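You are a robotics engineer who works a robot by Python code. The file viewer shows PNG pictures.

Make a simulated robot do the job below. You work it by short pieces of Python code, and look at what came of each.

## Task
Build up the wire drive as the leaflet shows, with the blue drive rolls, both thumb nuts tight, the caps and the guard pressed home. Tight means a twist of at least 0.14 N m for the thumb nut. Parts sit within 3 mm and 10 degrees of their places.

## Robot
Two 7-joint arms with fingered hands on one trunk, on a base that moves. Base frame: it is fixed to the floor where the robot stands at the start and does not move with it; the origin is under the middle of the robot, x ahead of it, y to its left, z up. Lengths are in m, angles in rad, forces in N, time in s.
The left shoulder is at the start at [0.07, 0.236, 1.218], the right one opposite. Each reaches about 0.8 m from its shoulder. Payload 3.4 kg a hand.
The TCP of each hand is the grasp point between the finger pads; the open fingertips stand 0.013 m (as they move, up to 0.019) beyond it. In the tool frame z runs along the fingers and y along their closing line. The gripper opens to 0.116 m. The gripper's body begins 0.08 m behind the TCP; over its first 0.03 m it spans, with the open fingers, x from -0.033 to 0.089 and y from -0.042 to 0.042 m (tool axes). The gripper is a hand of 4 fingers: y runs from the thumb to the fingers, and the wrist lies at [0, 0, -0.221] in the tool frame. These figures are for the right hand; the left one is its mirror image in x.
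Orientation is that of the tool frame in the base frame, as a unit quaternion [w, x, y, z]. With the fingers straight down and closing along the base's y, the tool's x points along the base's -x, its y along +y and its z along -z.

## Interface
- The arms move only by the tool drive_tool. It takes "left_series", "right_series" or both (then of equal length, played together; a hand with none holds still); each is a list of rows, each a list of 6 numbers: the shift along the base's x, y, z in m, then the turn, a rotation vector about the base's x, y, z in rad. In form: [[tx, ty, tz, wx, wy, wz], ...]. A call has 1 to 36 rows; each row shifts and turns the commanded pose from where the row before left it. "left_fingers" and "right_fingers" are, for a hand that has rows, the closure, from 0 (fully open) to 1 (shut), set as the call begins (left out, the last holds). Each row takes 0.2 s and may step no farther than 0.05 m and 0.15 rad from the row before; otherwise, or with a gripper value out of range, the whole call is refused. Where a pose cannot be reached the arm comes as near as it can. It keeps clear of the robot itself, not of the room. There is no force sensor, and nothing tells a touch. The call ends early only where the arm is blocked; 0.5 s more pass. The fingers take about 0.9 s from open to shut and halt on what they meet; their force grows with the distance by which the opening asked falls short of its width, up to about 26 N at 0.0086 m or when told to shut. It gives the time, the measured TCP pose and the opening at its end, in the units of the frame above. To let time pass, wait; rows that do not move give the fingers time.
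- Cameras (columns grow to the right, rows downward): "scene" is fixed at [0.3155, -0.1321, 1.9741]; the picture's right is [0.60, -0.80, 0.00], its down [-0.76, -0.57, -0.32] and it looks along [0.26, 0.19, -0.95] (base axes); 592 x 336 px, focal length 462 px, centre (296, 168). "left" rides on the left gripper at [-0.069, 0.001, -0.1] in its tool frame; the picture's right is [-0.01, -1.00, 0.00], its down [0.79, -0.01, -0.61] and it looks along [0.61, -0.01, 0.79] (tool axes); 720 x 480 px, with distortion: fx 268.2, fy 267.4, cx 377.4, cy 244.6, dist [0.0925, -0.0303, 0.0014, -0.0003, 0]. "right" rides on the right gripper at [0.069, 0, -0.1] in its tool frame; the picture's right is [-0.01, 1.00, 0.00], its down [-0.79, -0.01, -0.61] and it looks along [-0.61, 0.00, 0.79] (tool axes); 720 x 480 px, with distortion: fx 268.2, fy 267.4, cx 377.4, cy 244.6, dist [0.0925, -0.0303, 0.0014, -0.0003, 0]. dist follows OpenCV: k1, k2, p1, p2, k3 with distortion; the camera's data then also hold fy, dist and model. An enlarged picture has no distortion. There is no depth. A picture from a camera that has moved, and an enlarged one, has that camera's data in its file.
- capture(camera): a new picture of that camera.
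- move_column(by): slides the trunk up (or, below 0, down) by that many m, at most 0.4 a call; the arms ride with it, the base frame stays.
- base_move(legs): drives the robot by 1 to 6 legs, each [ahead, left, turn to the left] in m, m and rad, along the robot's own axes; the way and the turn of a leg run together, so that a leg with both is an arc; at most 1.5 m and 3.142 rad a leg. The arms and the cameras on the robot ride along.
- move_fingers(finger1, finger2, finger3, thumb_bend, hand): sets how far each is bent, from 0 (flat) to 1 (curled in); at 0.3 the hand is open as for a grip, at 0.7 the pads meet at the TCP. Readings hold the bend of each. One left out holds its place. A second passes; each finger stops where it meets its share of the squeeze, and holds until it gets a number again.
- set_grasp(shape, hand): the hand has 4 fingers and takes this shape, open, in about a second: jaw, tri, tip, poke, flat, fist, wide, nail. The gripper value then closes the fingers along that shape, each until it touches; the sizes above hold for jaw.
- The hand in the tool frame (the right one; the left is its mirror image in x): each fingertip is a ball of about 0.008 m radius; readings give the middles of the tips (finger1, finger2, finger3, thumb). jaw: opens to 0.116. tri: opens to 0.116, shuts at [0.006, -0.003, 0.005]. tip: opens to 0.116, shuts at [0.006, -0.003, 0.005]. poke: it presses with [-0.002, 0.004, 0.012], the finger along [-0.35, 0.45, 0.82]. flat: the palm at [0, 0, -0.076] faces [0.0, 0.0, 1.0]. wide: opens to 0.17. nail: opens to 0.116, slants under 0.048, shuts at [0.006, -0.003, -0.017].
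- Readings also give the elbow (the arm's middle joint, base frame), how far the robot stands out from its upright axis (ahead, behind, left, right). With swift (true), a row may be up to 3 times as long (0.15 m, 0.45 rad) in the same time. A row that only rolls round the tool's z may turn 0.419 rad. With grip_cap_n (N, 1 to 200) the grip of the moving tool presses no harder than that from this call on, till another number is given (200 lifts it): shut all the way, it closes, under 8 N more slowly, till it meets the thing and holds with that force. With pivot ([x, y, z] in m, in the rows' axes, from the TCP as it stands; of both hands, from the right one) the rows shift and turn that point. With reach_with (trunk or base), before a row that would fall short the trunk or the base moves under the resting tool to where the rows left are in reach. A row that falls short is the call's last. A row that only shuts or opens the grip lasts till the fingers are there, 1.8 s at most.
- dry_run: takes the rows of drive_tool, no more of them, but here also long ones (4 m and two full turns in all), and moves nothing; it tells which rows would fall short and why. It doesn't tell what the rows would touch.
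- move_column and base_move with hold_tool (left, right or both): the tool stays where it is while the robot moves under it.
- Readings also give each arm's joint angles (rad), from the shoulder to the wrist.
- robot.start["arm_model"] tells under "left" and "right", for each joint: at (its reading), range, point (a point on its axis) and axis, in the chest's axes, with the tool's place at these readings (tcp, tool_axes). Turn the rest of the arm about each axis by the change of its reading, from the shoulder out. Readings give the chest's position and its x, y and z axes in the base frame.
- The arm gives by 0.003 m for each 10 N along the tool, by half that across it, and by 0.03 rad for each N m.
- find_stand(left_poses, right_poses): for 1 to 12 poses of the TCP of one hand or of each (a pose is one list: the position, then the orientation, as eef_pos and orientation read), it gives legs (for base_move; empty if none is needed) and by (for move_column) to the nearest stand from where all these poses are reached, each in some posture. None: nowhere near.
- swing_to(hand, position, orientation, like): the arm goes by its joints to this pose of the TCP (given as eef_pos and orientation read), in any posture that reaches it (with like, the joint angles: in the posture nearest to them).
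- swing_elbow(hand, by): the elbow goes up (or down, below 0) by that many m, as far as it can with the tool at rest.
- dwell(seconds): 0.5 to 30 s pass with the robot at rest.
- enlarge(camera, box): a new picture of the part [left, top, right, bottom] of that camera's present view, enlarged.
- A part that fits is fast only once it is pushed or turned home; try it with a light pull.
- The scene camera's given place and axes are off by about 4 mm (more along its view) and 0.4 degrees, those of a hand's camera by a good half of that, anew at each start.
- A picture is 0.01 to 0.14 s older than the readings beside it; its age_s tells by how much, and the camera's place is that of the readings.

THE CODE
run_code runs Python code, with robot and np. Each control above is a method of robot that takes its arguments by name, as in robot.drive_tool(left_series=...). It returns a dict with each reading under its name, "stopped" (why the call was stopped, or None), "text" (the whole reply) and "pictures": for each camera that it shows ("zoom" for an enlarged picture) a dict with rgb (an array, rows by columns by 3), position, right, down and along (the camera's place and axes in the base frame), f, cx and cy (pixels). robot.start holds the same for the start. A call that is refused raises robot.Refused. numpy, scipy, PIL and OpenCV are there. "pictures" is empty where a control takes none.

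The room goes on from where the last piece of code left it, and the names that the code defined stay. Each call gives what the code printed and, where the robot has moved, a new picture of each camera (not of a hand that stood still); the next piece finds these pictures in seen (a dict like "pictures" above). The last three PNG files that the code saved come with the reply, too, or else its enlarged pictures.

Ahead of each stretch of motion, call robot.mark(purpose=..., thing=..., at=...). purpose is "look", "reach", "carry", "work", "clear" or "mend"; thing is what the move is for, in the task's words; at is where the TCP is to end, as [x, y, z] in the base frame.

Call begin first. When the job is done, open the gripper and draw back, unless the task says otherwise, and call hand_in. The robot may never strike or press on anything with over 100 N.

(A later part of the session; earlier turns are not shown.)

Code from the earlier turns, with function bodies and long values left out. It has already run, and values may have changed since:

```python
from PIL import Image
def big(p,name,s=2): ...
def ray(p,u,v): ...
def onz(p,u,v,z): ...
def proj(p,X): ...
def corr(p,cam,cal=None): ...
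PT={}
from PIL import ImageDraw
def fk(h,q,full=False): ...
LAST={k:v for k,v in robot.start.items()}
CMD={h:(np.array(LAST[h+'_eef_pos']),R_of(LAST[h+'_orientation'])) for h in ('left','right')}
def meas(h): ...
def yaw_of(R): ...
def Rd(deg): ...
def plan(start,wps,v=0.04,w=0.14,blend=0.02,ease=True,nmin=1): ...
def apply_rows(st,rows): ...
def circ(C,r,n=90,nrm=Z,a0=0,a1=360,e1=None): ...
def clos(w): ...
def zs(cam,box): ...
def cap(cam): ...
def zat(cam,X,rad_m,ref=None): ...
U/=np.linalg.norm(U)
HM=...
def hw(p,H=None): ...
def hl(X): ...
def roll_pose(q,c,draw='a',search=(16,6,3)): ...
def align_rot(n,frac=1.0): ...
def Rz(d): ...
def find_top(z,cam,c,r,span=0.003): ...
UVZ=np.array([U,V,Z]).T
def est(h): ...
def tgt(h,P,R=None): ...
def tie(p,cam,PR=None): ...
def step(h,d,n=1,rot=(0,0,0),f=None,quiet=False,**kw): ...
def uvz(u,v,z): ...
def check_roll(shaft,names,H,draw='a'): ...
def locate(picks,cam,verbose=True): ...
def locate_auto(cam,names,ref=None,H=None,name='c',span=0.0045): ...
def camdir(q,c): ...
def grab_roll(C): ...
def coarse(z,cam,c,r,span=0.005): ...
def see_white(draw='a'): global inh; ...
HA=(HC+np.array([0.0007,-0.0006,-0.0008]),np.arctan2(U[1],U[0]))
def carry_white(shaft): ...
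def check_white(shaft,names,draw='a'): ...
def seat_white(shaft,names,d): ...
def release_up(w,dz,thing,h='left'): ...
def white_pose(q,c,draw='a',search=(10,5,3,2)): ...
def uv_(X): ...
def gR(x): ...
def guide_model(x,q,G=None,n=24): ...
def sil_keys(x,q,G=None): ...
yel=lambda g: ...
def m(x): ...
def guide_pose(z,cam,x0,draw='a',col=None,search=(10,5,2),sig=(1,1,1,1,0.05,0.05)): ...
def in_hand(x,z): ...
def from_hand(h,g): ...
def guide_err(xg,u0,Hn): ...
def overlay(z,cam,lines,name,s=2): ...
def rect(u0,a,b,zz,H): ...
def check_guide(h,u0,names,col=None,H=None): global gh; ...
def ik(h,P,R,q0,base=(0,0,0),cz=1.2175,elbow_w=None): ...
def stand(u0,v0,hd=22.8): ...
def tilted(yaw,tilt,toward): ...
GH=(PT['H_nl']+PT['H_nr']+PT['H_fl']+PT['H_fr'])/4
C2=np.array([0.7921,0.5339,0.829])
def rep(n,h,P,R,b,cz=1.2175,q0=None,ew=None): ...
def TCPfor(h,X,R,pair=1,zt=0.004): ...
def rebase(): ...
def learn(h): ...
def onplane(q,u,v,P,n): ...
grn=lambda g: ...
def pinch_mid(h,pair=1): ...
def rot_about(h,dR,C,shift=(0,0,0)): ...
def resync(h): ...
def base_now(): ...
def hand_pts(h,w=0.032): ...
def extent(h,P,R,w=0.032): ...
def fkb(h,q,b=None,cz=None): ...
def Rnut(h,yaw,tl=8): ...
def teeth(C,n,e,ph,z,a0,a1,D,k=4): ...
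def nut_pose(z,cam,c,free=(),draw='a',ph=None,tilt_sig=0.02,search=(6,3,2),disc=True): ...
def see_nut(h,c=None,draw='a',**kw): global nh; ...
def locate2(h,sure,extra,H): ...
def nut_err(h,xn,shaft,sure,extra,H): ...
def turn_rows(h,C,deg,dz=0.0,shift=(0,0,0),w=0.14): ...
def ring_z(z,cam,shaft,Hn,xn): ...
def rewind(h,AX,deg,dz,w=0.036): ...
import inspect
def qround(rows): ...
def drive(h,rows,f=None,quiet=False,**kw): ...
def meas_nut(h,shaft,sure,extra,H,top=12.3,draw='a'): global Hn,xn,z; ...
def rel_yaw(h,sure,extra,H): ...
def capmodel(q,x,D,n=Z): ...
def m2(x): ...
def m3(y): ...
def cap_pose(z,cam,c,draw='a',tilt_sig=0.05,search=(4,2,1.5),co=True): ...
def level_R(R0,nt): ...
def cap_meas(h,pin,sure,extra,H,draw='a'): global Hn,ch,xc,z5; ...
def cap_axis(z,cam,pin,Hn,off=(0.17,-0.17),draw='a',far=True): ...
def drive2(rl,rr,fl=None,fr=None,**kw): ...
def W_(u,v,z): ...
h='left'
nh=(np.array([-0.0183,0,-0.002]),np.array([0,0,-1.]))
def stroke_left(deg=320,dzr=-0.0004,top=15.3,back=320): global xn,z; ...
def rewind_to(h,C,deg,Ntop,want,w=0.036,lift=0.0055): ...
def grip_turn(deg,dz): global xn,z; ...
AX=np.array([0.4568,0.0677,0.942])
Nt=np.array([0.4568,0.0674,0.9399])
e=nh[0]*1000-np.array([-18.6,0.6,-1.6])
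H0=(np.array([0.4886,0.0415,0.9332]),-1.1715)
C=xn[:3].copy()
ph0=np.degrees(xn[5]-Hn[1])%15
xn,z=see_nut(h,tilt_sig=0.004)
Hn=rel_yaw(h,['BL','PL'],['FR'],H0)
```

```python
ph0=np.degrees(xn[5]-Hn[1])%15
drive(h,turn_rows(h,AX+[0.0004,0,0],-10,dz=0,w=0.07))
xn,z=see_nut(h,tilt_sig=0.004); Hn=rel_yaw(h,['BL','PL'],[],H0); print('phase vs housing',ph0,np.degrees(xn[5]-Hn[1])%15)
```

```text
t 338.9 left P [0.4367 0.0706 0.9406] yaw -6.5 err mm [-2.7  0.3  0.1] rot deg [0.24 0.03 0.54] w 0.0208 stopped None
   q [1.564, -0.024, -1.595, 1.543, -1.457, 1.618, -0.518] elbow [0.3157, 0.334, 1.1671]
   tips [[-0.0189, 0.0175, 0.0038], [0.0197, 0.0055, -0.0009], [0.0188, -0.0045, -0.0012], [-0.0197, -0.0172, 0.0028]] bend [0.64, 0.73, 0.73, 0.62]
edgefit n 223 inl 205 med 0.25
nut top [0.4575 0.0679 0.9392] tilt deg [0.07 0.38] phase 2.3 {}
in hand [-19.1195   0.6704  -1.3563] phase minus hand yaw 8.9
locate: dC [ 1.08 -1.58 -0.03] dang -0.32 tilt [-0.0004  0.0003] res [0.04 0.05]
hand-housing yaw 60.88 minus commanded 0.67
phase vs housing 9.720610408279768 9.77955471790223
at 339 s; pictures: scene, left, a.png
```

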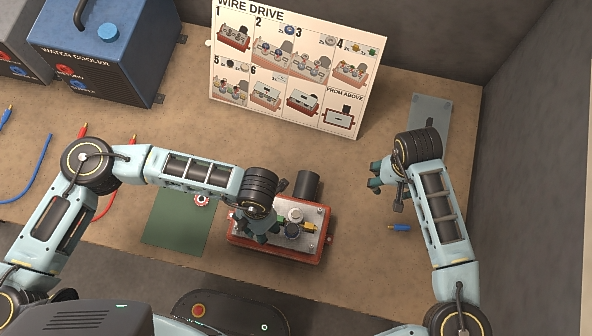

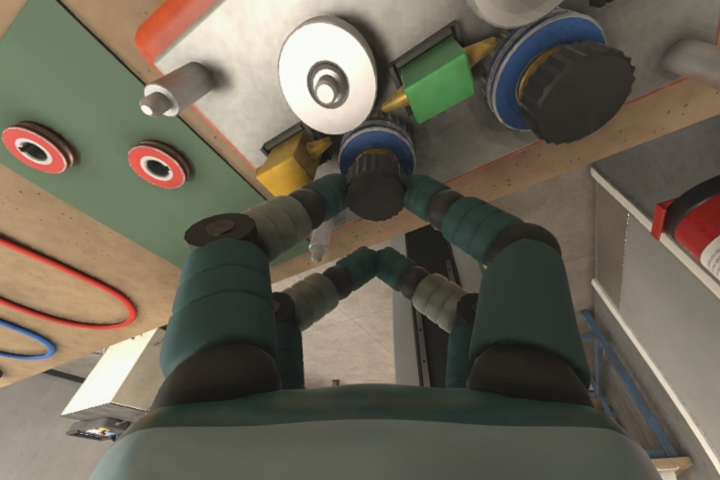

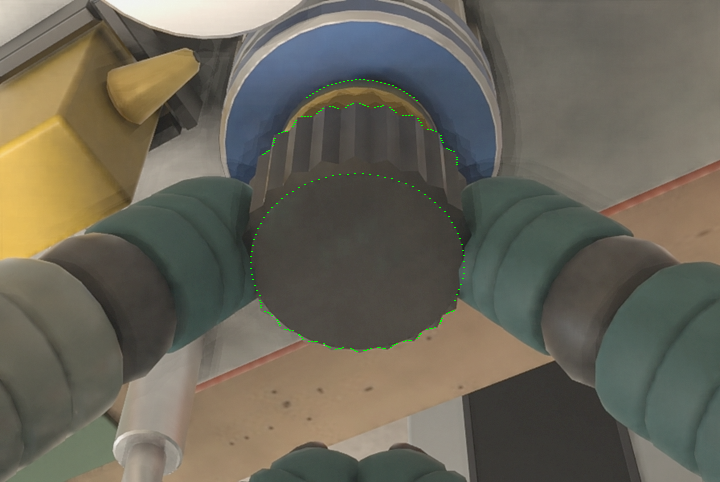

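```python
robot.mark(purpose='clear',thing='thumb nut',at=[float(v) for v in est(h)[0]+[0,0,0.06]])
drive(h,[[0]*6,[0,0,0.0005,0,0,0]],f=clos(0.034))
xn,z=see_nut(h,tilt_sig=0.004); Hn=rel_yaw(h,['BL','PL'],[],H0); print('phase vs housing',np.degrees(xn[5]-Hn[1])%15)
x=ring_z(z,h,'DL',Hn,xn)
big(cap('scene'),'b',2)
print(C2, uv_(C2), GH, uv_(GH), {k:uv_(v).round(3) for k,v in PT.items()})
```

```text
t 340.4 left P [0.4375 0.0711 0.9397] yaw -6.9 err mm [-1.9  0.8 -1.3] rot deg [0.21 0.14 0.09] w 0.034 stopped None
   q [1.564, -0.024, -1.597, 1.539, -1.459, 1.618, -0.531] elbow [0.3171, 0.3306, 1.1669]
   tips [[-0.0186, 0.0258, 0.0036], [0.0199, 0.0237, 0.0042], [0.0189, -0.0256, 0.0049], [-0.0178, -0.0246, 0.0047]] bend [0.59, 0.59, 0.59, 0.58]
edgefit n 223 inl 213 med 0.18
nut top [0.4563 0.0675 0.9401] tilt deg [0.13 0.28] phase 2.5 {}
in hand [-17.9489   0.2159  -1.6278] phase minus hand yaw 9.4
locate: dC [-0.08 -1.89  0.8 ] dang -0.13 tilt [-0.0001  0.0001] res [0.02 0.02]
hand-housing yaw 60.36 minus commanded 0.15
phase vs housing 9.763386695828117
nut top minus roll top [-0.0453  0.345  25.1279]  gap 0.83
[0.7921 0.5339 0.829 ] [-0.185   0.9371  0.829 ] [ 0.9344 -0.1143  0.8591] [0.4677 0.817  0.8591] {'B1': array([-0.076,  0.425,  0.833]), 'B2': array([-0.14 ,  0.409,  0.833]), 'BL': array([0.062, 0.51 , 0.931]), 'BR': array([0.239, 0.51 , 0.931]), 'C1': array([0.342, 0.649, 0.825]), 'DL': array([0.114, 0.447, 0.925]), 'DR': array([0.187, 0.447, 0.925]), 'FL': array([0.062, 0.422, 0.932]), 'FR': array([0.238, 0.422, 0.932]), 'G_fl': array([0.413, 0.916, 0.839]), 'G_fr': array([0.522, 0.916, 0.84 ]), 'G_nl': array([0.413, 0.717, 0.84 ]), 'G_nr': array([0.522, 0.717, 0.84 ]), 'H_fl': array([0.461, 0.84 , 0.859]), 'H_fr': array([0.474, 0.841, 0.86 ]), 'H_nl':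 array([0.462, 0.793, 0.859]), 'H_nr': array([0.474, 0.793, 0.859]), 'N1': array([-0.022,  0.64 ,  0.841]), 'N2': array([0.425, 0.365, 0.843]), 'PL': array([0.114, 0.485, 0.922]), 'PR': array([0.187, 0.485, 0.92 ]), 'R1': array([-0.126,  0.537,  0.833]), 'R2': array([-0.061,  0.487,  0.833]), 'T_fr': array([0.604, 0.997, 0.815]), 'W1': array([-0.065,  0.541,  0.833]), 'W2': array([-0.135,  0.475,  0.833]), 'cBL': array([0.049, 0.522, 0.891]), 'cBR': array([0.252, 0.523, 0.892]), 'cFL': array([0.05 , 0.41 , 0.893]), 'cFR': array([0.252, 0.409, 0.89 ]), 'g_nf': array([0.37 , 0.45 , 0.847]), 'g_nn': array([0.373, 0.438, 0.847]), 'g_of': array([0.389, 0.456, 0.847]), 'g_on': array([0.394, 0.445, 0.847]), 'g_tip': array([0.36 , 0.44 , 0.832]), 'mBL': array([-0.179,  0.585,  0.822]), 'mBR': array([-0.02 ,  0.585,  0.821]), 'mFL': array([-0.179,  0.346,  0.821]), 'mFR': array([-0.02 ,  0.346,  0.821]), 'sL': array([0.023, 0.466, 0.825]), 'sR': array([0.278, 0.466, 0.826]), 'y2_nl': array([0.536, 0.637, 0.846]), 'y2_nr': array([0.545, 0.627, 0.845]), 'y2_ol': array([0.551, 0.647, 0.848]), 'y2_or': array([0.559, 0.638, 0.848]), 'y2_tip': array([0.53 , 0.624, 0.83 ]), 'fC_BL': array([0.136, 0.476, 0.898]), 'fC_BR': array([0.165, 0.476, 0.899]), 'fC_FL': array([0.137, 0.456, 0.9  ]), 'fC_FR': array([0.165, 0.456, 0.898]), 'fL_BL': array([0.064, 0.476, 0.897]), 'fL_BR': array([0.093, 0.477, 0.897]), 'fL_FL': array([0.064, 0.455, 0.899]), 'fL_FR': array([0.093, 0.455, 0.898]), 'fR_BL': array([0.208, 0.477, 0.898]), 'fR_BR': array([0.236, 0.476, 0.9  ]), 'fR_FL': array([0.208, 0.456, 0.897]), 'fR_FR': array([0.237, 0.455, 0.898])}
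at 340 s; pictures: scene, left, a.png, b.png
```

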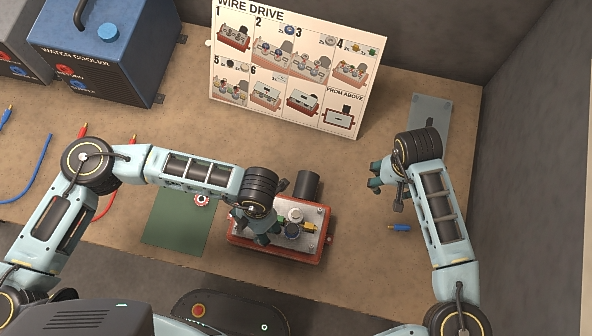

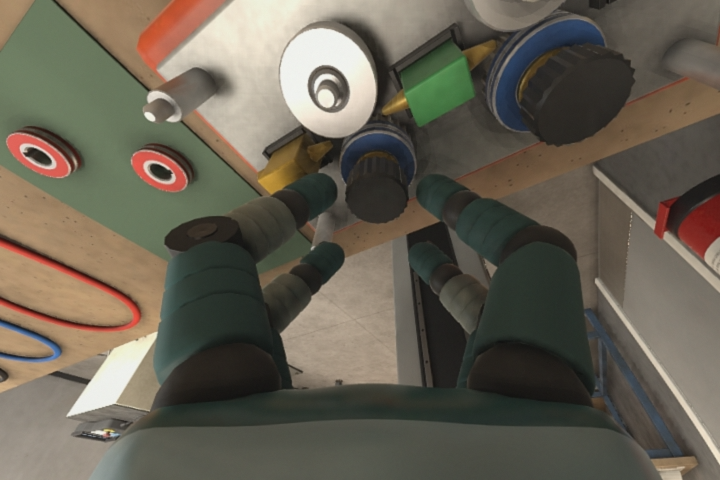

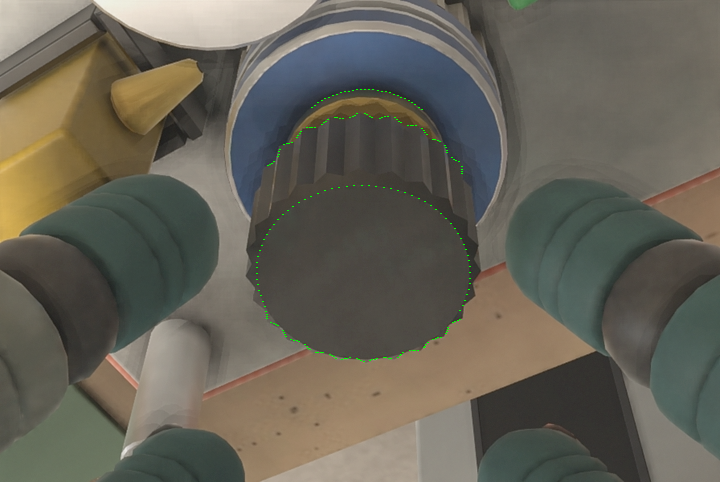

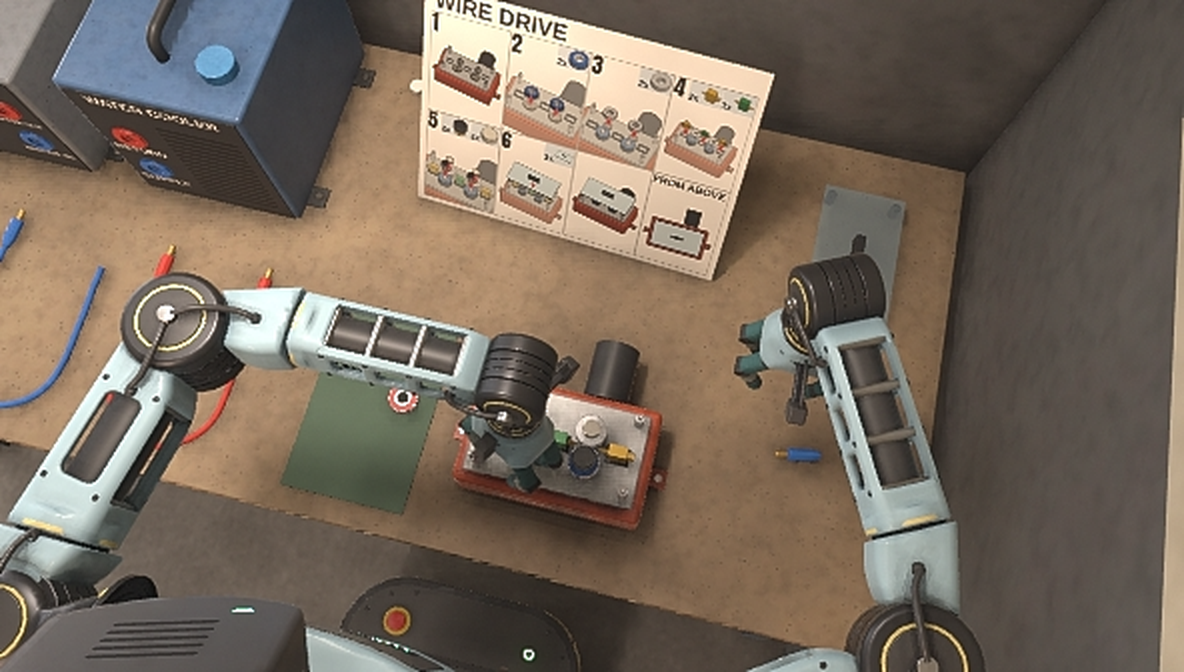

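```python
p=zs('right',[390,240,510,360]); big(p,'a',1.5); pw=corr(p,'right'); print(p['rgb'].shape)
p2=zs('scene',[150,0,250,110]); big(p2,'b',2); ps=corr(p2,'scene'); print(p2['rgb'].shape)
```

```text
(482, 720, 3)
(336, 592, 3)
at 340 s; pictures: a.png, b.png
```

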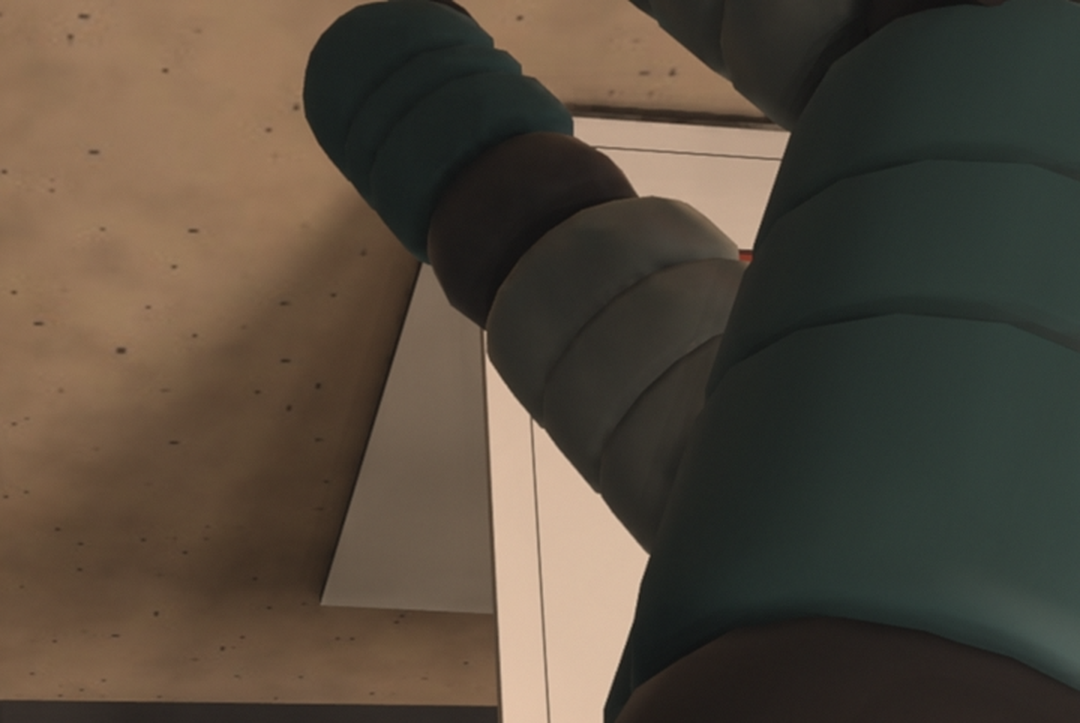

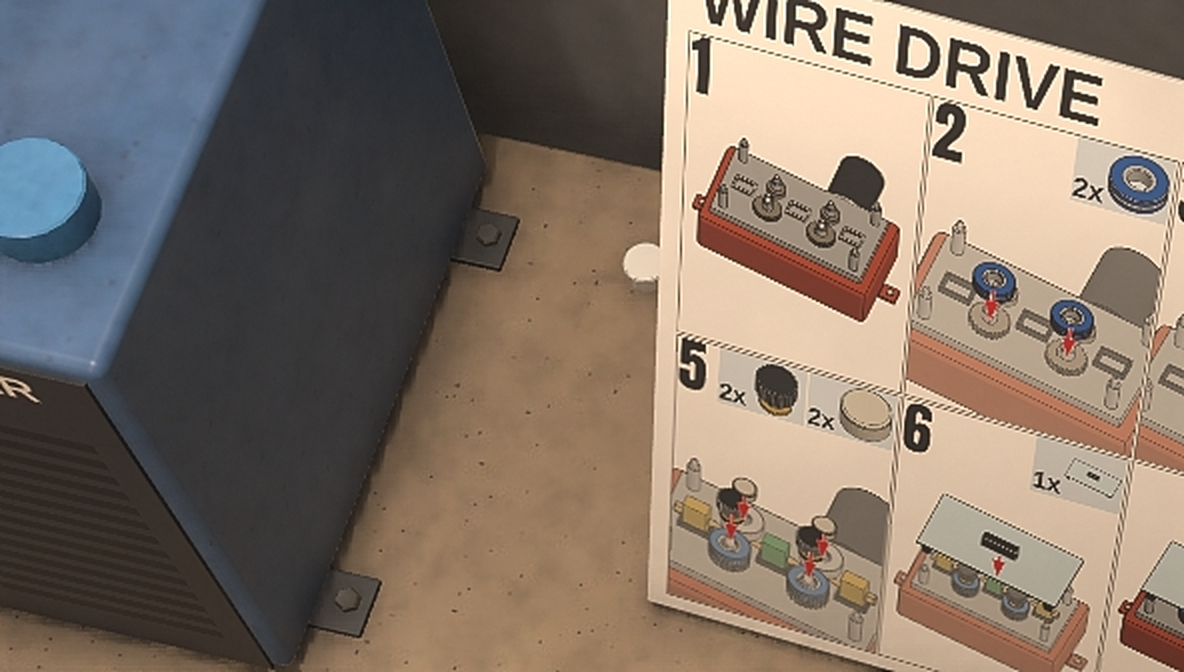

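```python
zb=0.8185
for n,(u,v) in dict(wedge_back=(321,604),wedge_side=(421,264),wall1=(10,701),wall2=(490,707),leaf_bot1=(575,117),leaf_bot2=(785,130)).items():
    print(n,uv_(onz(pw,u/1.5,v/1.5,zb)).round(4))
# wedge back edge direction: intersect with the plane u = wedge side
X=onz(pw,321/1.5,604/1.5,zb); o,d=ray(pw,494/1.5,613/1.5); t=((X-o)@U)/(d@U); print('back edge pt',uv_(o+t*d).round(4))
for n,(u,v,zz) in dict(cap=(644,263,0.8285),leaf_bl=(649,601,zb+0.003),wall1=(490,137,zb),wall2=(655,169,zb),cool_f=(290,668,zb),cool_b=(483,160,zb),lug=(517,215,zb+0.003),lug2=(501,270,zb+.003),lug3=(381,579,zb+.003)).items():
    print(n,uv_(onz(ps,u/2,v/2,zz)).round(4))
o,d=ray(ps,669/2,0); 
for zz in (1.04,1.06,1.085): print('leaf left edge',uv_(onz(ps,669/2,0,zz)).round(4))
for zz in (1.04,1.06,1.085): print('cooler top corner',uv_(onz(ps,103/2,375/2,zz)).round(4))
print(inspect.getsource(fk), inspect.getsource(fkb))
```

```text
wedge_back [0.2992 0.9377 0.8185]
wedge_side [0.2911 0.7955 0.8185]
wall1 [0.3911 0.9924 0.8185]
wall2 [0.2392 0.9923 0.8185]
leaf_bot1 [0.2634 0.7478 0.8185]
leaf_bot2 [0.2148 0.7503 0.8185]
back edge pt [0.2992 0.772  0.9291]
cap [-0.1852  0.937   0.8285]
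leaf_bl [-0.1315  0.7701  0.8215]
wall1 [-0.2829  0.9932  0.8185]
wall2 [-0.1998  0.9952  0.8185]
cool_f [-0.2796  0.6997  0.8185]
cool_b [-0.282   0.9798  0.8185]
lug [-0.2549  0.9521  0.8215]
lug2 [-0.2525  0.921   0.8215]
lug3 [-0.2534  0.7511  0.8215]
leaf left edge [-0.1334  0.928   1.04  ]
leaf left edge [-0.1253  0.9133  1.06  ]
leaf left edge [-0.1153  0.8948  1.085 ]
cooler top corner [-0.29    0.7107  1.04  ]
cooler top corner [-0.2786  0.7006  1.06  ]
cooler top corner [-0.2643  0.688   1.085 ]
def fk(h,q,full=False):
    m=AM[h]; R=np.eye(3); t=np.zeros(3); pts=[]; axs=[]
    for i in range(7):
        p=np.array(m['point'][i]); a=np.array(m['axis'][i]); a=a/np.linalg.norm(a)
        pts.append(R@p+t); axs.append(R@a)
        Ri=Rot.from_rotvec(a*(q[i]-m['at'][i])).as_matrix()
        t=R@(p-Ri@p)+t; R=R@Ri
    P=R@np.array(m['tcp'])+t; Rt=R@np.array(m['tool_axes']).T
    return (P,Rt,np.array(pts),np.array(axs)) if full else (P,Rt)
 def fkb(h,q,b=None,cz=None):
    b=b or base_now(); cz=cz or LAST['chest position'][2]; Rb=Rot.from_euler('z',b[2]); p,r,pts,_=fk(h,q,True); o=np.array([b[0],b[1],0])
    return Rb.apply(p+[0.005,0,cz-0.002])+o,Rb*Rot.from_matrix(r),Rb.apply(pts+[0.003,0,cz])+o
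at 340 s; pictures: none, as the robot has not moved
```

```python
h='left'
P,R,Wp=fkb(h,LAST['left_joint angles']); print(P,meas(h)[0]); print(Wp.round(3))
p=zat('scene',Wp[5]-[0,0,0.05],0.14); q=corr(p,'scene'); s=2
I=Image.fromarray(p['rgb']).resize((592*s,336*s),Image.LANCZOS); D=ImageDraw.Draw(I)
def ov(X,r,col):
    n=X-q['position']; n/=np.linalg.norm(n)
    for u,v in proj(q,circ(X,r,120,n)): D.point((u*s,v*s),fill=col)
ov(Wp[5],0.05,(255,0,0)); ov(Wp[5],0.065,(255,255,0))
for t in (0.3,0.6): ov(Wp[5]*(1-t)+Wp[3]*t,0.04,(0,255,0))
P,R=est(h)
for x_,y_,z_,r_ in hand_pts(h,0.034): ov(P+R.apply([x_,y_,z_]),max(r_,0.002),(0,255,255))
I.save('a.png')
hh='right'; P,R,Wp=fkb(hh,LAST['right_joint angles'])
p=zat('scene',Wp[5]-[0,0,0.07],0.14); q=corr(p,'scene')
I=Image.fromarray(p['rgb']).resize((592*s,336*s),Image.LANCZOS); D=ImageDraw.Draw(I)
ov(Wp[5],0.05,(255,0,0)); ov(Wp[5],0.065,(255,255,0))
for t in (0.3,0.6): ov(Wp[5]*(1-t)+Wp[3]*t,0.04,(0,255,0))
P,R=est(hh)
for x_,y_,z_,r_ in hand_pts(hh,0.04): ov(P+R.apply([x_,y_,z_]),max(r_,0.002),(0,255,255))
I.save('b.png')
```

```text
[0.4413 0.0716 0.9396] [0.4375 0.0711 0.9397]
[[0.083 0.196 1.171]
 [0.057 0.257 1.171]
 [0.133 0.288 1.171]
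 [0.321 0.332 1.169]
 [0.386 0.255 1.166]
 [0.469 0.066 1.161]
 [0.462 0.067 1.107]]
at 340 s; pictures: a.png, b.png
```

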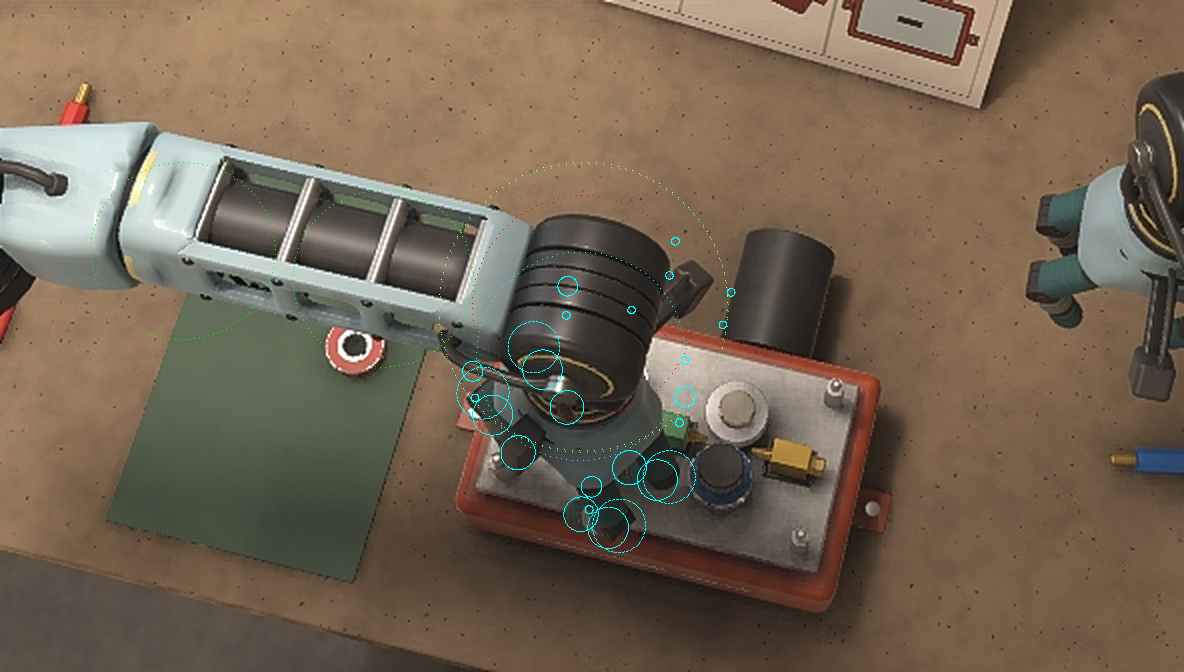

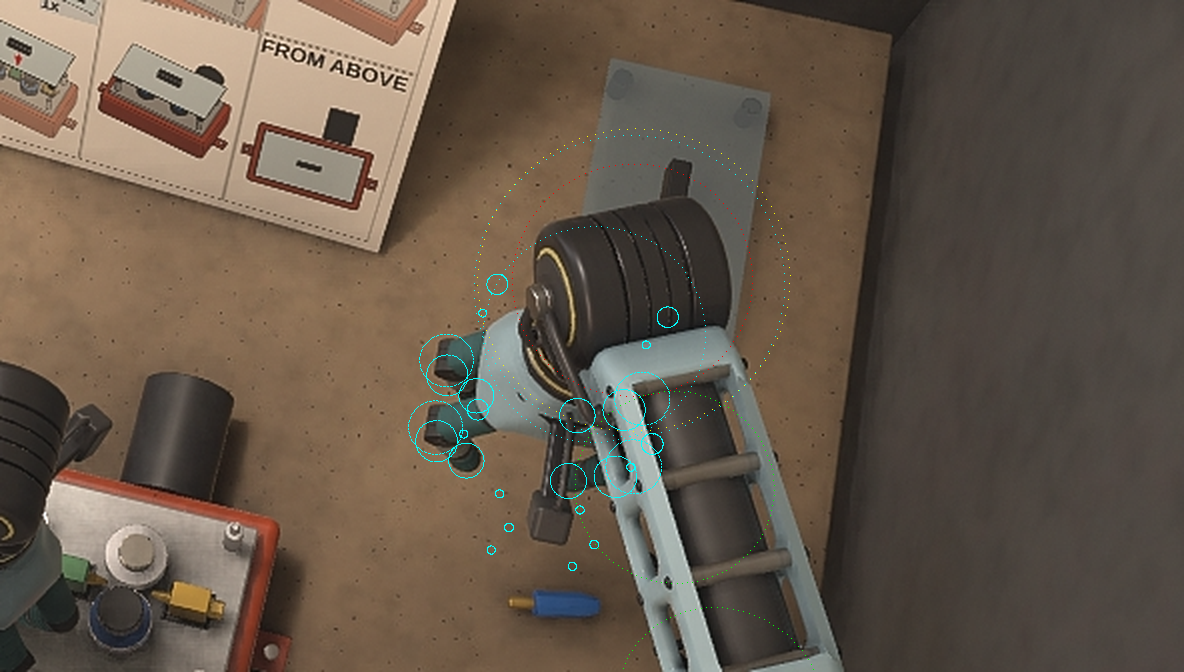

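```python
h='left'
C2=W_(-0.1852,0.937,0.8285)
BO=np.array([-0.1315,0.770,0.820]); Bu=np.array([0.421,-0.0235,0]); Bu/=np.linalg.norm(Bu); Bv=np.array([0.0235/0.421*np.sin(np.radians(29.7)),np.sin(np.radians(29.7)),np.cos(np.radians(29.7))]); Bv/=np.linalg.norm(Bv)
def d_obst(X):
    Y=np.atleast_2d(X)@UVZ; out={}
    r=Y-BO; a=np.clip(r@Bu,0,0.421); b=np.clip(r@Bv,0,0.315); out['leaflet']=np.linalg.norm(r-a[:,None]*Bu-b[:,None]*Bv,axis=1)-0.002
    def box(lo,hi): return np.linalg.norm(np.maximum(np.maximum(np.array(lo)-Y,Y-np.array(hi)),0),axis=1)
    out['cooler']=box((-0.50,0.70,0.8),(-0.279,0.98,1.062)); out['knob']=box((-0.42,0.72,1.0),(-0.30,0.93,1.12))
    out['wall']=0.993-Y[:,1]; out['foot']=box((-0.128,0.77,0.8),(0.3,0.965,0.826)); out['rwall']=0.615-Y[:,0]
    return out
def body(h,P,R,q,b,cz,w=0.03):
    hp=hand_pts(h,w).copy(); hp[-1,3]=0.055; hp[-2,3]=0.045; X=P+R.apply(hp[:,:3]); r=hp[:,3]
    _,_,Wp=fkb(h,q,b,cz); F=np.array([Wp[4]*(1-t)+Wp[5]*t for t in np.linspace(0,0.8,6)]+[Wp[3]])
    return np.vstack([X,F]),np.r_[r,[0.045]*6,0.07]
def clear(h,P,R,q,b,cz,w=0.03):
    X,r=body(h,P,R,q,b,cz,w); return {k:int(round((v-r).min()*1000)) for k,v in d_obst(X).items()}
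cz=LAST['chest position'][2]
for v0 in (0.24,0.27,0.30):
    b=stand(0.02,v0,23.26)
    for lean in (12,18,24,30):
        for yw in (193,):
            R_=Rnut(h,yw,lean); P_=C2-R_.apply([-0.019,0,0.005])
            q,ep,er,Wp=ik(h,P_,R_,[1.2,0.1,-1.5,0.6,-1.6,1.2,1.3],b,cz)
            print(v0,lean,yw,q.round(2),'err %.1f %.1f'%(ep,er),clear(h,P_,R_,q,b,cz))
```

```text
0.24 12 193 [ 1.38  0.05 -1.61  0.2  -1.56  1.12  1.54] err 21.2 2.7 {'leaflet': 9, 'cooler': 26, 'knob': 41, 'wall': 6, 'foot': 18, 'rwall': 730}
0.24 18 193 [ 1.36  0.06 -1.56  0.2  -1.6   1.04  1.53] err 6.2 0.8 {'leaflet': 14, 'cooler': 22, 'knob': 39, 'wall': 7, 'foot': 18, 'rwall': 731}
0.24 24 193 [ 1.33  0.28 -1.51  0.61 -1.77  0.96  1.76] err 0.0 0.0 {'leaflet': 22, 'cooler': -13, 'knob': 7, 'wall': 8, 'foot': 18, 'rwall': 732}
0.24 30 193 [ 1.28  0.42 -1.48  0.86 -1.92  0.88  1.92] err 0.0 0.0 {'leaflet': 24, 'cooler': -28, 'knob': -5, 'wall': 10, 'foot': 17, 'rwall': 733}
0.27 12 193 [ 1.36  0.05 -1.53  0.2  -1.63  1.17  1.54] err 0.9 0.1 {'leaflet': 9, 'cooler': 24, 'knob': 37, 'wall': 6, 'foot': 18, 'rwall': 730}
0.27 18 193 [ 1.33  0.34 -1.52  0.73 -1.78  1.08  1.82] err 0.0 0.0 {'leaflet': 14, 'cooler': -17, 'knob': -8, 'wall': 7, 'foot': 18, 'rwall': 731}
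0.27 24 193 [ 1.29  0.46 -1.49  0.96 -1.9   1.    1.95] err 0.0 0.0 {'leaflet': 22, 'cooler': -32, 'knob': -22, 'wall': 8, 'foot': 18, 'rwall': 732}
0.27 30 193 [ 1.23  0.55 -1.43  1.12 -2.05  0.93  2.06] err 0.0 0.0 {'leaflet': 24, 'cooler': -41, 'knob': -20, 'wall': 10, 'foot': 17, 'rwall': 733}
0.3 12 193 [ 1.34  0.38 -1.53  0.82 -1.76  1.2   1.86] err 0.0 0.0 {'leaflet': 9, 'cooler': -16, 'knob': -23, 'wall': 6, 'foot': 18, 'rwall': 730}
0.3 18 193 [ 1.3   0.49 -1.5   1.03 -1.87  1.11  1.98] err 0.0 0.0 {'leaflet': 14, 'cooler': -27, 'knob': -34, 'wall': 7, 'foot': 18, 'rwall': 731}
0.3 24 193 [ 1.25  0.58 -1.45  1.19 -2.    1.04  2.07] err 0.0 0.0 {'leaflet': 22, 'cooler': -40, 'knob': -40, 'wall': 8, 'foot': 18, 'rwall': 732}
0.3 30 193 [ 1.17  0.65 -1.38  1.32 -2.14  0.98  2.15] err 0.0 0.0 {'leaflet': 24, 'cooler': -45, 'knob': -31, 'wall': 10, 'foot': 17, 'rwall': 733}
at 340 s; pictures: none, as the robot has not moved
```

```python
for zz in (1.075,1.09): print('filler top',uv_(onz(ps,40/2,195/2,zz)).round(3),uv_(onz(ps,100/2,205/2,zz)).round(3))
def d_obst(X):
    Y=np.atleast_2d(X)@UVZ; out={}
    r=Y-BO; a=np.clip(r@Bu,0,0.421); b=np.clip(r@Bv,0,0.315); out['leaf']=np.linalg.norm(r-a[:,None]*Bu-b[:,None]*Bv,axis=1)-0.002
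    def box(lo,hi): return np.linalg.norm(np.maximum(np.maximum(np.array(lo)-Y,Y-np.array(hi)),0),axis=1)
    out['cool']=box((-0.50,0.70,0.8),(-0.279,0.98,1.062)); out['knob']=np.minimum(box((-0.35,0.725,1.0),(-0.305,0.775,1.085)),box((-0.42,0.74,1.0),(-0.36,0.95,1.12)))
    out['wall']=0.993-Y[:,1]; out['foot']=box((-0.128,0.77,0.8),(0.3,0.965,0.826)); out['rwall']=0.615-Y[:,0]
    return out
for cz_ in (1.177,1.25):
  for v0 in (0.285,0.30,0.315):
    b=stand(0.02,v0,23.26)
    for lean,yw in ((10,180),(14,185),(18,190)):
        for ew in (-0.03,0.03,0.08):
            R_=Rnut(h,yw,lean); P_=C2-R_.apply([-0.019,0,0.011])
            q,ep,er,Wp=ik(h,P_,R_,[1.4,0.1,-1.7,0.6,-1.6,1.2,1.3],b,cz_,ew)
            if ep<1: 
                c_=clear(h,P_,R_,q,b,cz_); print(cz_,v0,lean,yw,ew,q.round(2),'elb',uv_(Wp[3]).round(2),[c_[k] for k in ('leaf','cool','knob','wall')])
```

```text
filler top [-0.321  0.76   1.075] [-0.298  0.762  1.075]
filler top [-0.311  0.752  1.09 ] [-0.289  0.753  1.09 ]
1.177 0.285 10 180 -0.03 [ 1.48  0.18 -2.04  0.48 -1.14  1.1   1.42] elb [-0.24  0.62  1.14] [13, 21, 28, -4]
1.177 0.285 10 180 0.03 [ 1.58  0.1  -2.55  0.48 -0.61  1.01  1.33] elb [-0.23  0.63  1.16] [13, 28, 48, -4]
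1.177 0.285 10 180 0.08 [ 1.58  0.1  -2.55  0.49 -0.61  1.01  1.34] elb [-0.23  0.63  1.16] [13, 28, 48, -4]
1.177 0.285 14 185 -0.03 [ 1.48  0.33 -1.91  0.74 -1.37  1.02  1.65] elb [-0.28  0.62  1.15] [16, 7, 6, 3]
1.177 0.285 14 185 0.03 [ 1.68  0.18 -2.55  0.74 -0.69  0.84  1.52] elb [-0.25  0.63  1.18] [16, 27, 41, 3]
1.177 0.285 14 185 0.08 [ 1.68  0.18 -2.55  0.74 -0.69  0.84  1.52] elb [-0.25  0.63  1.18] [16, 27, 41, 3]
1.177 0.285 18 190 -0.03 [ 1.48  0.42 -1.86  0.91 -1.52  0.96  1.86] elb [-0.3   0.61  1.15] [18, -2, -4, 8]
1.177 0.285 18 190 0.03 [ 1.74  0.24 -2.53  0.91 -0.83  0.71  1.73] elb [-0.27  0.62  1.2 ] [18, 25, 37, 8]
1.177 0.285 18 190 0.08 [ 1.74  0.24 -2.55  0.91 -0.82  0.7   1.72] elb [-0.27  0.62  1.2 ] [18, 25, 38, 8]
1.177 0.3 10 180 -0.03 [ 1.48  0.32 -1.9   0.73 -1.36  1.1   1.56] elb [-0.28  0.63  1.15] [13, 9, 8, -4]
1.177 0.3 10 180 0.03 [ 1.68  0.17 -2.55  0.73 -0.67  0.92  1.43] elb [-0.25  0.64  1.18] [13, 28, 46, -4]
1.177 0.3 10 180 0.08 [ 1.68  0.17 -2.55  0.73 -0.68  0.92  1.43] elb [-0.25  0.64  1.18] [13, 28, 46, -4]
1.177 0.3 14 185 -0.03 [ 1.48  0.42 -1.85  0.9  -1.48  1.03  1.75] elb [-0.3   0.63  1.15] [16, 0, -4, 3]
1.177 0.3 14 185 0.03 [ 1.73  0.25 -2.52  0.91 -0.8   0.79  1.61] elb [-0.27  0.64  1.2 ] [16, 26, 38, 3]
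1.177 0.3 14 185 0.08 [ 1.74  0.23 -2.55  0.91 -0.76  0.78  1.6 ] elb [-0.27  0.64  1.2 ] [16, 27, 40, 3]
1.177 0.3 18 190 -0.03 [ 1.48  0.49 -1.83  1.05 -1.61  0.97  1.94] elb [-0.32  0.62  1.15] [18, -5, -12, 8]
1.177 0.3 18 190 0.03 [ 1.74  0.34 -2.42  1.05 -1.05  0.71  1.86] elb [-0.29  0.63  1.2 ] [18, 20, 28, 8]
1.177 0.3 18 190 0.08 [ 1.79  0.28 -2.55  1.05 -0.9   0.66  1.81] elb [-0.28  0.63  1.21] [18, 24, 36, 8]
1.177 0.315 10 180 -0.03 [ 1.48  0.41 -1.84  0.9  -1.46  1.11  1.65] elb [-0.3   0.64  1.15] [13, 2, -3, -4]
1.177 0.315 10 180 0.03 [ 1.73  0.24 -2.51  0.9  -0.78  0.87  1.51] elb [-0.27  0.65  1.2 ] [13, 28, 44, -4]
1.177 0.315 10 180 0.08 [ 1.74  0.23 -2.55  0.9  -0.74  0.86  1.5 ] elb [-0.26  0.65  1.2 ] [13, 28, 46, -4]
1.177 0.315 14 185 -0.03 [ 1.47  0.49 -1.82  1.04 -1.56  1.04  1.83] elb [-0.32  0.63  1.15] [16, -4, -11, 3]
1.177 0.315 14 185 0.03 [ 1.74  0.34 -2.41  1.04 -1.01  0.79  1.73] elb [-0.29  0.65  1.2 ] [16, 21, 30, 3]
1.177 0.315 14 185 0.08 [ 1.79  0.28 -2.55  1.04 -0.83  0.74  1.67] elb [-0.28  0.65  1.21] [16, 26, 40, 3]
1.177 0.315 18 190 -0.03 [ 1.47  0.55 -1.81  1.16 -1.67  0.98  2.01] elb [-0.34  0.63  1.15] [18, -9, -17, 8]
1.177 0.315 18 190 0.03 [ 1.75  0.41 -2.35  1.16 -1.22  0.73  1.97] elb [-0.31  0.64  1.2 ] [18, 15, 21, 8]
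1.177 0.315 18 190 0.08 [ 1.83  0.32 -2.55  1.16 -0.98  0.63  1.89] elb [-0.29  0.64  1.22] [18, 23, 36, 8]
1.25 0.285 14 185 -0.03 [ 1.38  0.07 -2.52  0.35 -0.63  0.86  1.38] elb [-0.22  0.62  1.18] [16, 27, 53, 3]
1.25 0.285 14 185 0.03 [ 1.39  0.07 -2.55  0.36 -0.6   0.86  1.38] elb [-0.22  0.62  1.18] [16, 27, 53, 3]
1.25 0.285 14 185 0.08 [ 1.4   0.07 -2.55  0.37 -0.61  0.85  1.38] elb [-0.22  0.62  1.18] [16, 27, 53, 3]
1.25 0.285 18 190 -0.03 [ 1.5   0.18 -2.49  0.67 -0.82  0.67  1.64] elb [-0.25  0.62  1.21] [18, 26, 46, 8]
1.25 0.285 18 190 0.03 [ 1.51  0.16 -2.55  0.67 -0.75  0.66  1.62] elb [-0.25  0.62  1.21] [18, 26, 48, 8]
1.25 0.285 18 190 0.08 [ 1.51  0.16 -2.55  0.67 -0.75  0.66  1.62] elb [-0.25  0.62  1.21] [18, 26, 48, 8]
1.25 0.3 10 180 -0.03 [ 1.38  0.06 -2.49  0.33 -0.66  0.95  1.3 ] elb [-0.22  0.63  1.18] [13, 28, 56, -4]
1.25 0.3 10 180 0.03 [ 1.39  0.06 -2.55  0.35 -0.6   0.94  1.29] elb [-0.22  0.63  1.18] [13, 28, 58, -4]
1.25 0.3 10 180 0.08 [ 1.39  0.06 -2.55  0.36 -0.6   0.93  1.3 ] elb [-0.22  0.63  1.18] [13, 28, 57, -4]
1.25 0.3 14 185 -0.03 [ 1.5   0.18 -2.47  0.66 -0.8   0.76  1.53] elb [-0.25  0.64  1.21] [16, 27, 47, 3]
1.25 0.3 14 185 0.03 [ 1.51  0.16 -2.55  0.67 -0.71  0.74  1.51] elb [-0.25  0.64  1.21] [16, 27, 51, 3]
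1.25 0.3 14 185 0.08 [ 1.51  0.16 -2.55  0.67 -0.71  0.74  1.51] elb [-0.25  0.64  1.21] [16, 27, 51, 3]
1.25 0.3 18 190 -0.03 [ 1.51  0.29 -2.33  0.84 -1.13  0.67  1.81] elb [-0.28  0.63  1.21] [18, 24, 35, 8]
1.25 0.3 18 190 0.03 [ 1.57  0.22 -2.55  0.85 -0.86  0.6   1.73] elb [-0.26  0.64  1.23] [18, 26, 47, 8]
1.25 0.3 18 190 0.08 [ 1.57  0.22 -2.55  0.85 -0.86  0.6   1.73] elb [-0.26  0.64  1.23] [18, 26, 47, 8]
1.25 0.315 10 180 -0.03 [ 1.5   0.17 -2.46  0.66 -0.8   0.83  1.44] elb [-0.25  0.65  1.21] [13, 28, 53, -4]
1.25 0.315 10 180 0.03 [ 1.51  0.15 -2.55  0.66 -0.69  0.81  1.41] elb [-0.24  0.65  1.21] [13, 28, 57, -4]
1.25 0.315 10 180 0.08 [ 1.52  0.15 -2.55  0.66 -0.69  0.81  1.41] elb [-0.24  0.65  1.21] [13, 28, 57, -4]
1.25 0.315 14 185 -0.03 [ 1.51  0.29 -2.31  0.84 -1.09  0.75  1.69] elb [-0.28  0.65  1.21] [16, 25, 38, 3]
1.25 0.315 14 185 0.03 [ 1.58  0.21 -2.55  0.84 -0.8   0.67  1.6 ] elb [-0.26  0.65  1.23] [16, 27, 51, 3]
1.25 0.315 14 185 0.08 [ 1.58  0.21 -2.55  0.84 -0.8   0.67  1.6 ] elb [-0.26  0.65  1.23] [16, 27, 51, 3]
1.25 0.315 18 190 -0.03 [ 1.51  0.38 -2.23  0.98 -1.33  0.68  1.94] elb [-0.3   0.64  1.22] [18, 19, 27, 8]
1.25 0.315 18 190 0.03 [ 1.62  0.26 -2.55  0.98 -0.96  0.55  1.84] elb [-0.27  0.65  1.24] [18, 26, 47, 8]
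1.25 0.315 18 190 0.08 [ 1.62  0.26 -2.55  0.98 -0.96  0.55  1.84] elb [-0.27  0.65  1.24] [18, 26, 47, 8]
at 340 s; pictures: none, as the robot has not moved
```

```python
h='left'
Rc2=Rnut(h,190,15)
P0,R0=CMD[h]; print(yaw_of(R0))
PL_=W_(-0.195,0.61,1.04)
Rm=Rnut(h,60,10)
wl=[(P0+[0,0,0.045],R0),tgt(h,0.6*P0+0.4*PL_+[0,0,0.045],Rnut(h,75,11),),tgt(h,PL_,Rc2)]
rl=[[0,0,0.002,0,0,0]]+plan((P0+[0,0,0.002],R0),wl,0.035,0.145,0.02); print(len(rl))
P1,R1=CMD['right']
wr=[tgt('right',W_(0.468,0.60,0.975),Rd(23))]
rr=plan(CMD['right'],wr,0.012,0.1); print(len(rr))
print(robot.dry_run(left_series=qround(rl))['text'][:200]); print(robot.dry_run(right_series=qround(rr))['text'][:60])
S=CMD[h]; out=[]
for r_ in rl:
    S=apply_rows(S,[r_]); out.append(np.r_[uv_(S[0]),yaw_of(S[1])])
print(np.round(out,3))
bn=base_now(); print(uv_(np.array([bn[0],bn[1],0])),np.degrees(bn[2]))
rep('L','left',PL_,Rc2,bn,cz,[1.5,0.3,-1.6,1.4,-1.5,1.5,2.0]); rep('R','right',W_(0.468,0.60,0.975),Rd(23),bn,cz,LAST['right_joint angles'])
b=stand(0.02,0.285,23.26)
for yw in (23,60,113,150,203):
    R_=Rnut(h,yw,8); P_=hw(HM['PL'],HA)-R_.apply([-0.019,0,0.008]); rep('PL %d'%yw,h,P_,R_,b,cz,[1.6,0,-1.7,1.8,-1.5,1.5,np.radians(yw)])
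```

```text
-6.996137487063024
28
10
every row is in reach
left fingertips at the last pose, as now bent (base frame): [[0.474, 0.389, 1.03], [0.51, 0.397, 1.04], [0.501, 0.445, 1.039], [0.466, 0.439, 1.03]]
every row is in reach
right fingertips at the last pose, as 
[[   0.106    0.432    0.943   -6.996]
 [   0.106    0.432    0.957   -6.996]
 [   0.101    0.435    0.987   -3.642]
 [   0.089    0.442    0.992    4.475]
 [   0.077    0.45     0.995   12.593]
 [   0.065    0.457    0.999   20.712]
 [   0.053    0.464    1.003   28.831]
 [   0.041    0.471    1.007   36.95 ]
 [   0.029    0.478    1.011   45.07 ]
 [   0.017    0.485    1.015   53.189]
 [   0.005    0.493    1.019   61.307]
 [  -0.007    0.5      1.023   69.424]
 [  -0.019    0.507    1.026   77.543]
 [  -0.032    0.515    1.027   85.66 ]
 [  -0.045    0.522    1.028   93.778]
 [  -0.057    0.53     1.029  101.897]
 [  -0.07     0.537    1.03   110.017]
 [  -0.083    0.545    1.031  118.138]
 [  -0.095    0.552    1.032  126.26 ]
 [  -0.108    0.56     1.033  134.382]
 [  -0.121    0.567    1.034  142.504]
 [  -0.134    0.575    1.035  150.625]
 [  -0.146    0.582    1.036  158.746]
 [  -0.159    0.59     1.037  166.866]
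 [  -0.172    0.597    1.038  174.984]
 [  -0.185    0.605    1.039 -176.899]
 [  -0.192    0.609    1.04  -172.029]
 [  -0.195    0.611    1.04  -170.   ]]
[0.0215 0.0839 0.    ] 23.262086482311425
L          [ 1.7   0.92 -1.47  1.78 -1.61  1.54  2.2 ] err 0.0 mm 0.0 deg elbow uvz [-0.416  0.337  1.198]
R          [ 1.8   1.14 -1.82  1.32 -1.47  1.57  1.74] err 0.0 mm 0.0 deg elbow uvz [0.493 0.294 1.197]
PL 23      [ 1.57 -0.1  -1.63  2.   -1.47  1.45  0.51] err 0.0 mm 0.0 deg elbow uvz [-0.163  0.623  1.17 ]
PL 60      [ 1.56 -0.07 -1.63  2.04 -1.55  1.39  1.18] err 0.0 mm 0.0 deg elbow uvz [-0.17   0.624  1.168]
PL 113     [ 1.59 -0.08 -1.64  2.08 -1.66  1.38  2.16] err 0.0 mm 0.0 deg elbow uvz [-0.169  0.624  1.176]
PL 150     [ 1.63 -0.1  -1.65  2.08 -1.69  1.42  2.84] err 0.0 mm 0.0 deg elbow uvz [-0.162  0.622  1.185]
PL 203     [ 2.9  -0.38 -1.99  2.11 -0.29  0.54  2.98] err 21.2 mm 2.9 deg elbow uvz [-0.091  0.422  1.406]
at 340 s; pictures: scene
```

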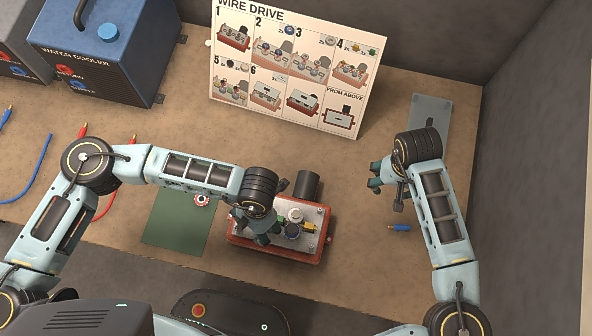

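```python
robot.mark(purpose='reach',thing='cap',at=[float(v) for v in C2-Rc2.apply([-0.019,0,0.008])])
drive2(rl,rr)
learn('left'); learn('right')
p=cap('left'); big(p,'a',1.5)
print(LAST['stands out'])
```

```text
t 346.5 left P [0.4873 0.4167 1.0398] yaw -170.0 err mm [-0.4 -0.4 -0.2] rot deg [-0.17  0.1   0.05] w 0.0341 stopped None
   q [1.77, 0.913, -1.571, 1.768, -1.574, 1.487, 2.203] elbow [0.1437, 0.5161, 1.21]
   tips [[-0.0186, 0.0258, 0.0036], [0.0199, 0.0237, 0.0042], [0.0189, -0.0256, 0.0036], [-0.0178, -0.0246, 0.0047]] bend [0.59, 0.59, 0.58, 0.58]
t 346.5 right P [ 0.7343 -0.1986  0.9765] yaw 23.1 err mm [-0.2278  0.2128  2.1158] rot deg [ 0.   -0.    0.07] w 0.0396 stopped None
   q [1.784, 1.136, -1.791, 1.307, -1.48, 1.569, 1.737] elbow [0.4605, -0.3385, 1.1954]
   tips [[0.0178, 0.0275, 0.005], [-0.0198, 0.0287, 0.0048], [-0.0197, -0.0287, 0.0055], [0.0185, -0.028, 0.005]] bend [0.56, 0.56, 0.56, 0.56]
[0.567, 0.263, 0.499, 0.536]
at 346 s; pictures: scene, right, left, a.png
```

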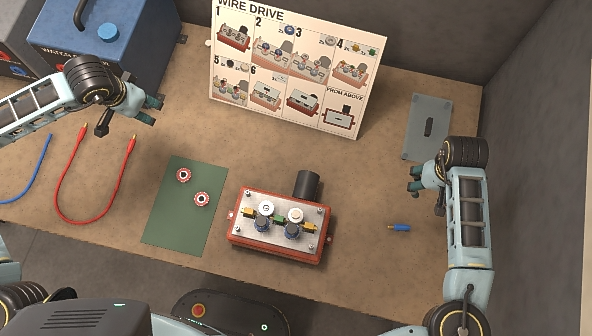

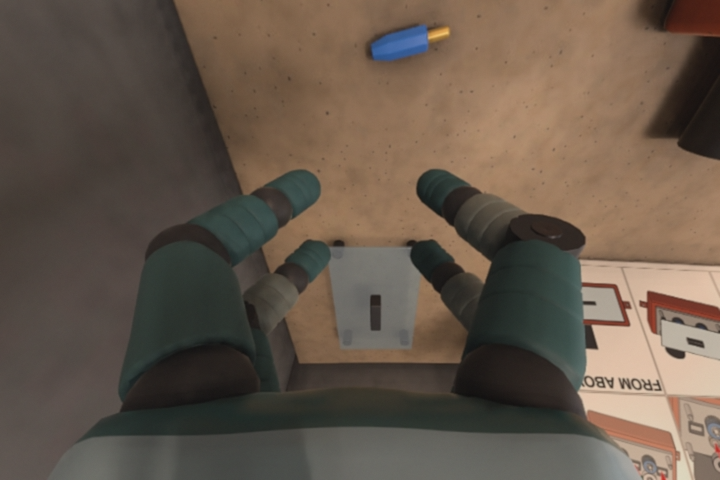

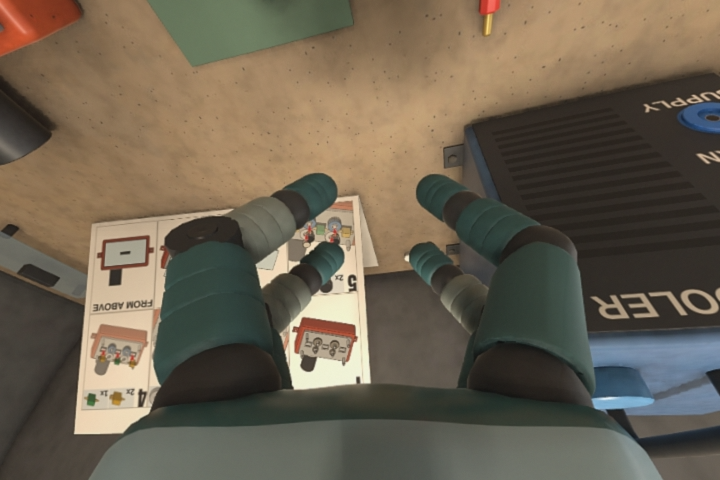

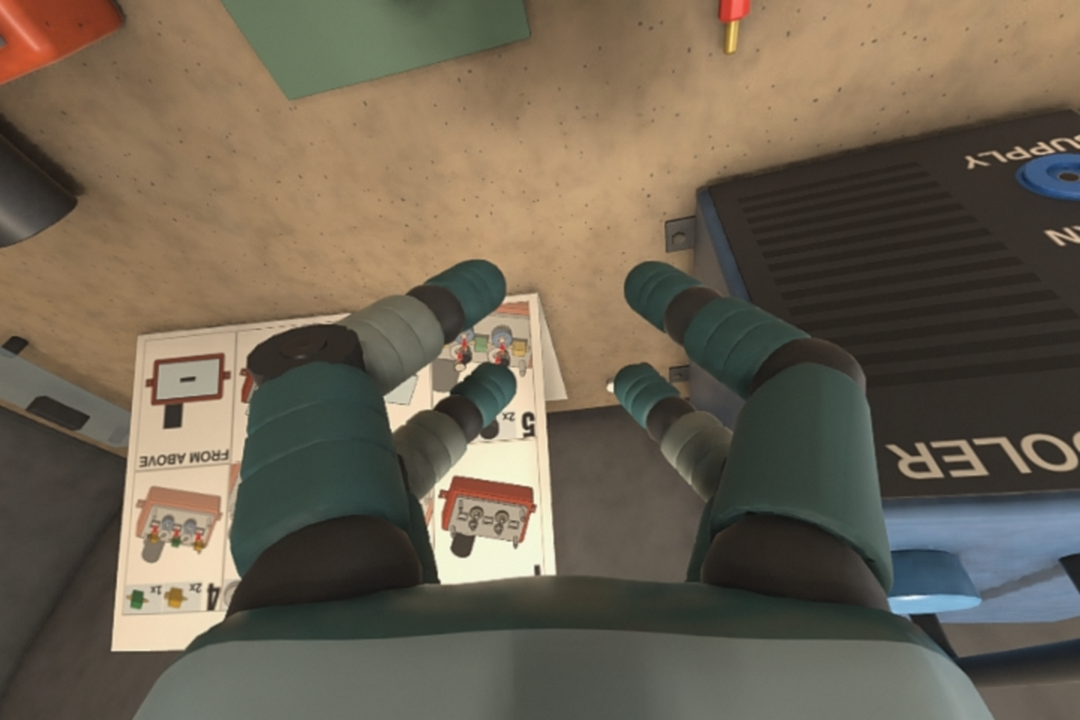

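```python
p=zs('left',[280,170,640,430]); q=corr(p,'left'); s=2
I=Image.fromarray(p['rgb']).resize((720*s,482*s),Image.LANCZOS); D=ImageDraw.Draw(I)
def line(a,b,col=(255,0,0),n=60):
    X=np.array([W_(*(np.array(a)*(1-t)+np.array(b)*t)) for t in np.linspace(0,1,n)])
    for u,v in proj(q,X): D.ellipse([u*s-1,v*s-1,u*s+1,v*s+1],fill=col)
line(BO,BO+0.315*Bv); line(BO,BO+0.2*Bu); line((-0.279,0.70,0.82),(-0.279,0.70,1.062)); line((-0.279,0.70,1.062),(-0.279,0.98,1.062)); line((-0.279,0.70,1.062),(-0.4,0.70,1.062))
line((-0.279,0.70,0.82),(-0.279,0.98,0.82)); line((-0.279,0.98,0.82),(-0.279,0.98,1.062)); line((-0.3,0.993,0.8185),(0,0.993,0.8185),(0,255,0))
for u,v in proj(q,circ(C2,0.0104,30)): D.point((u*s,v*s),fill=(255,0,255))
I.save('a.png')
```

```text
at 346 s; pictures: a.png
```

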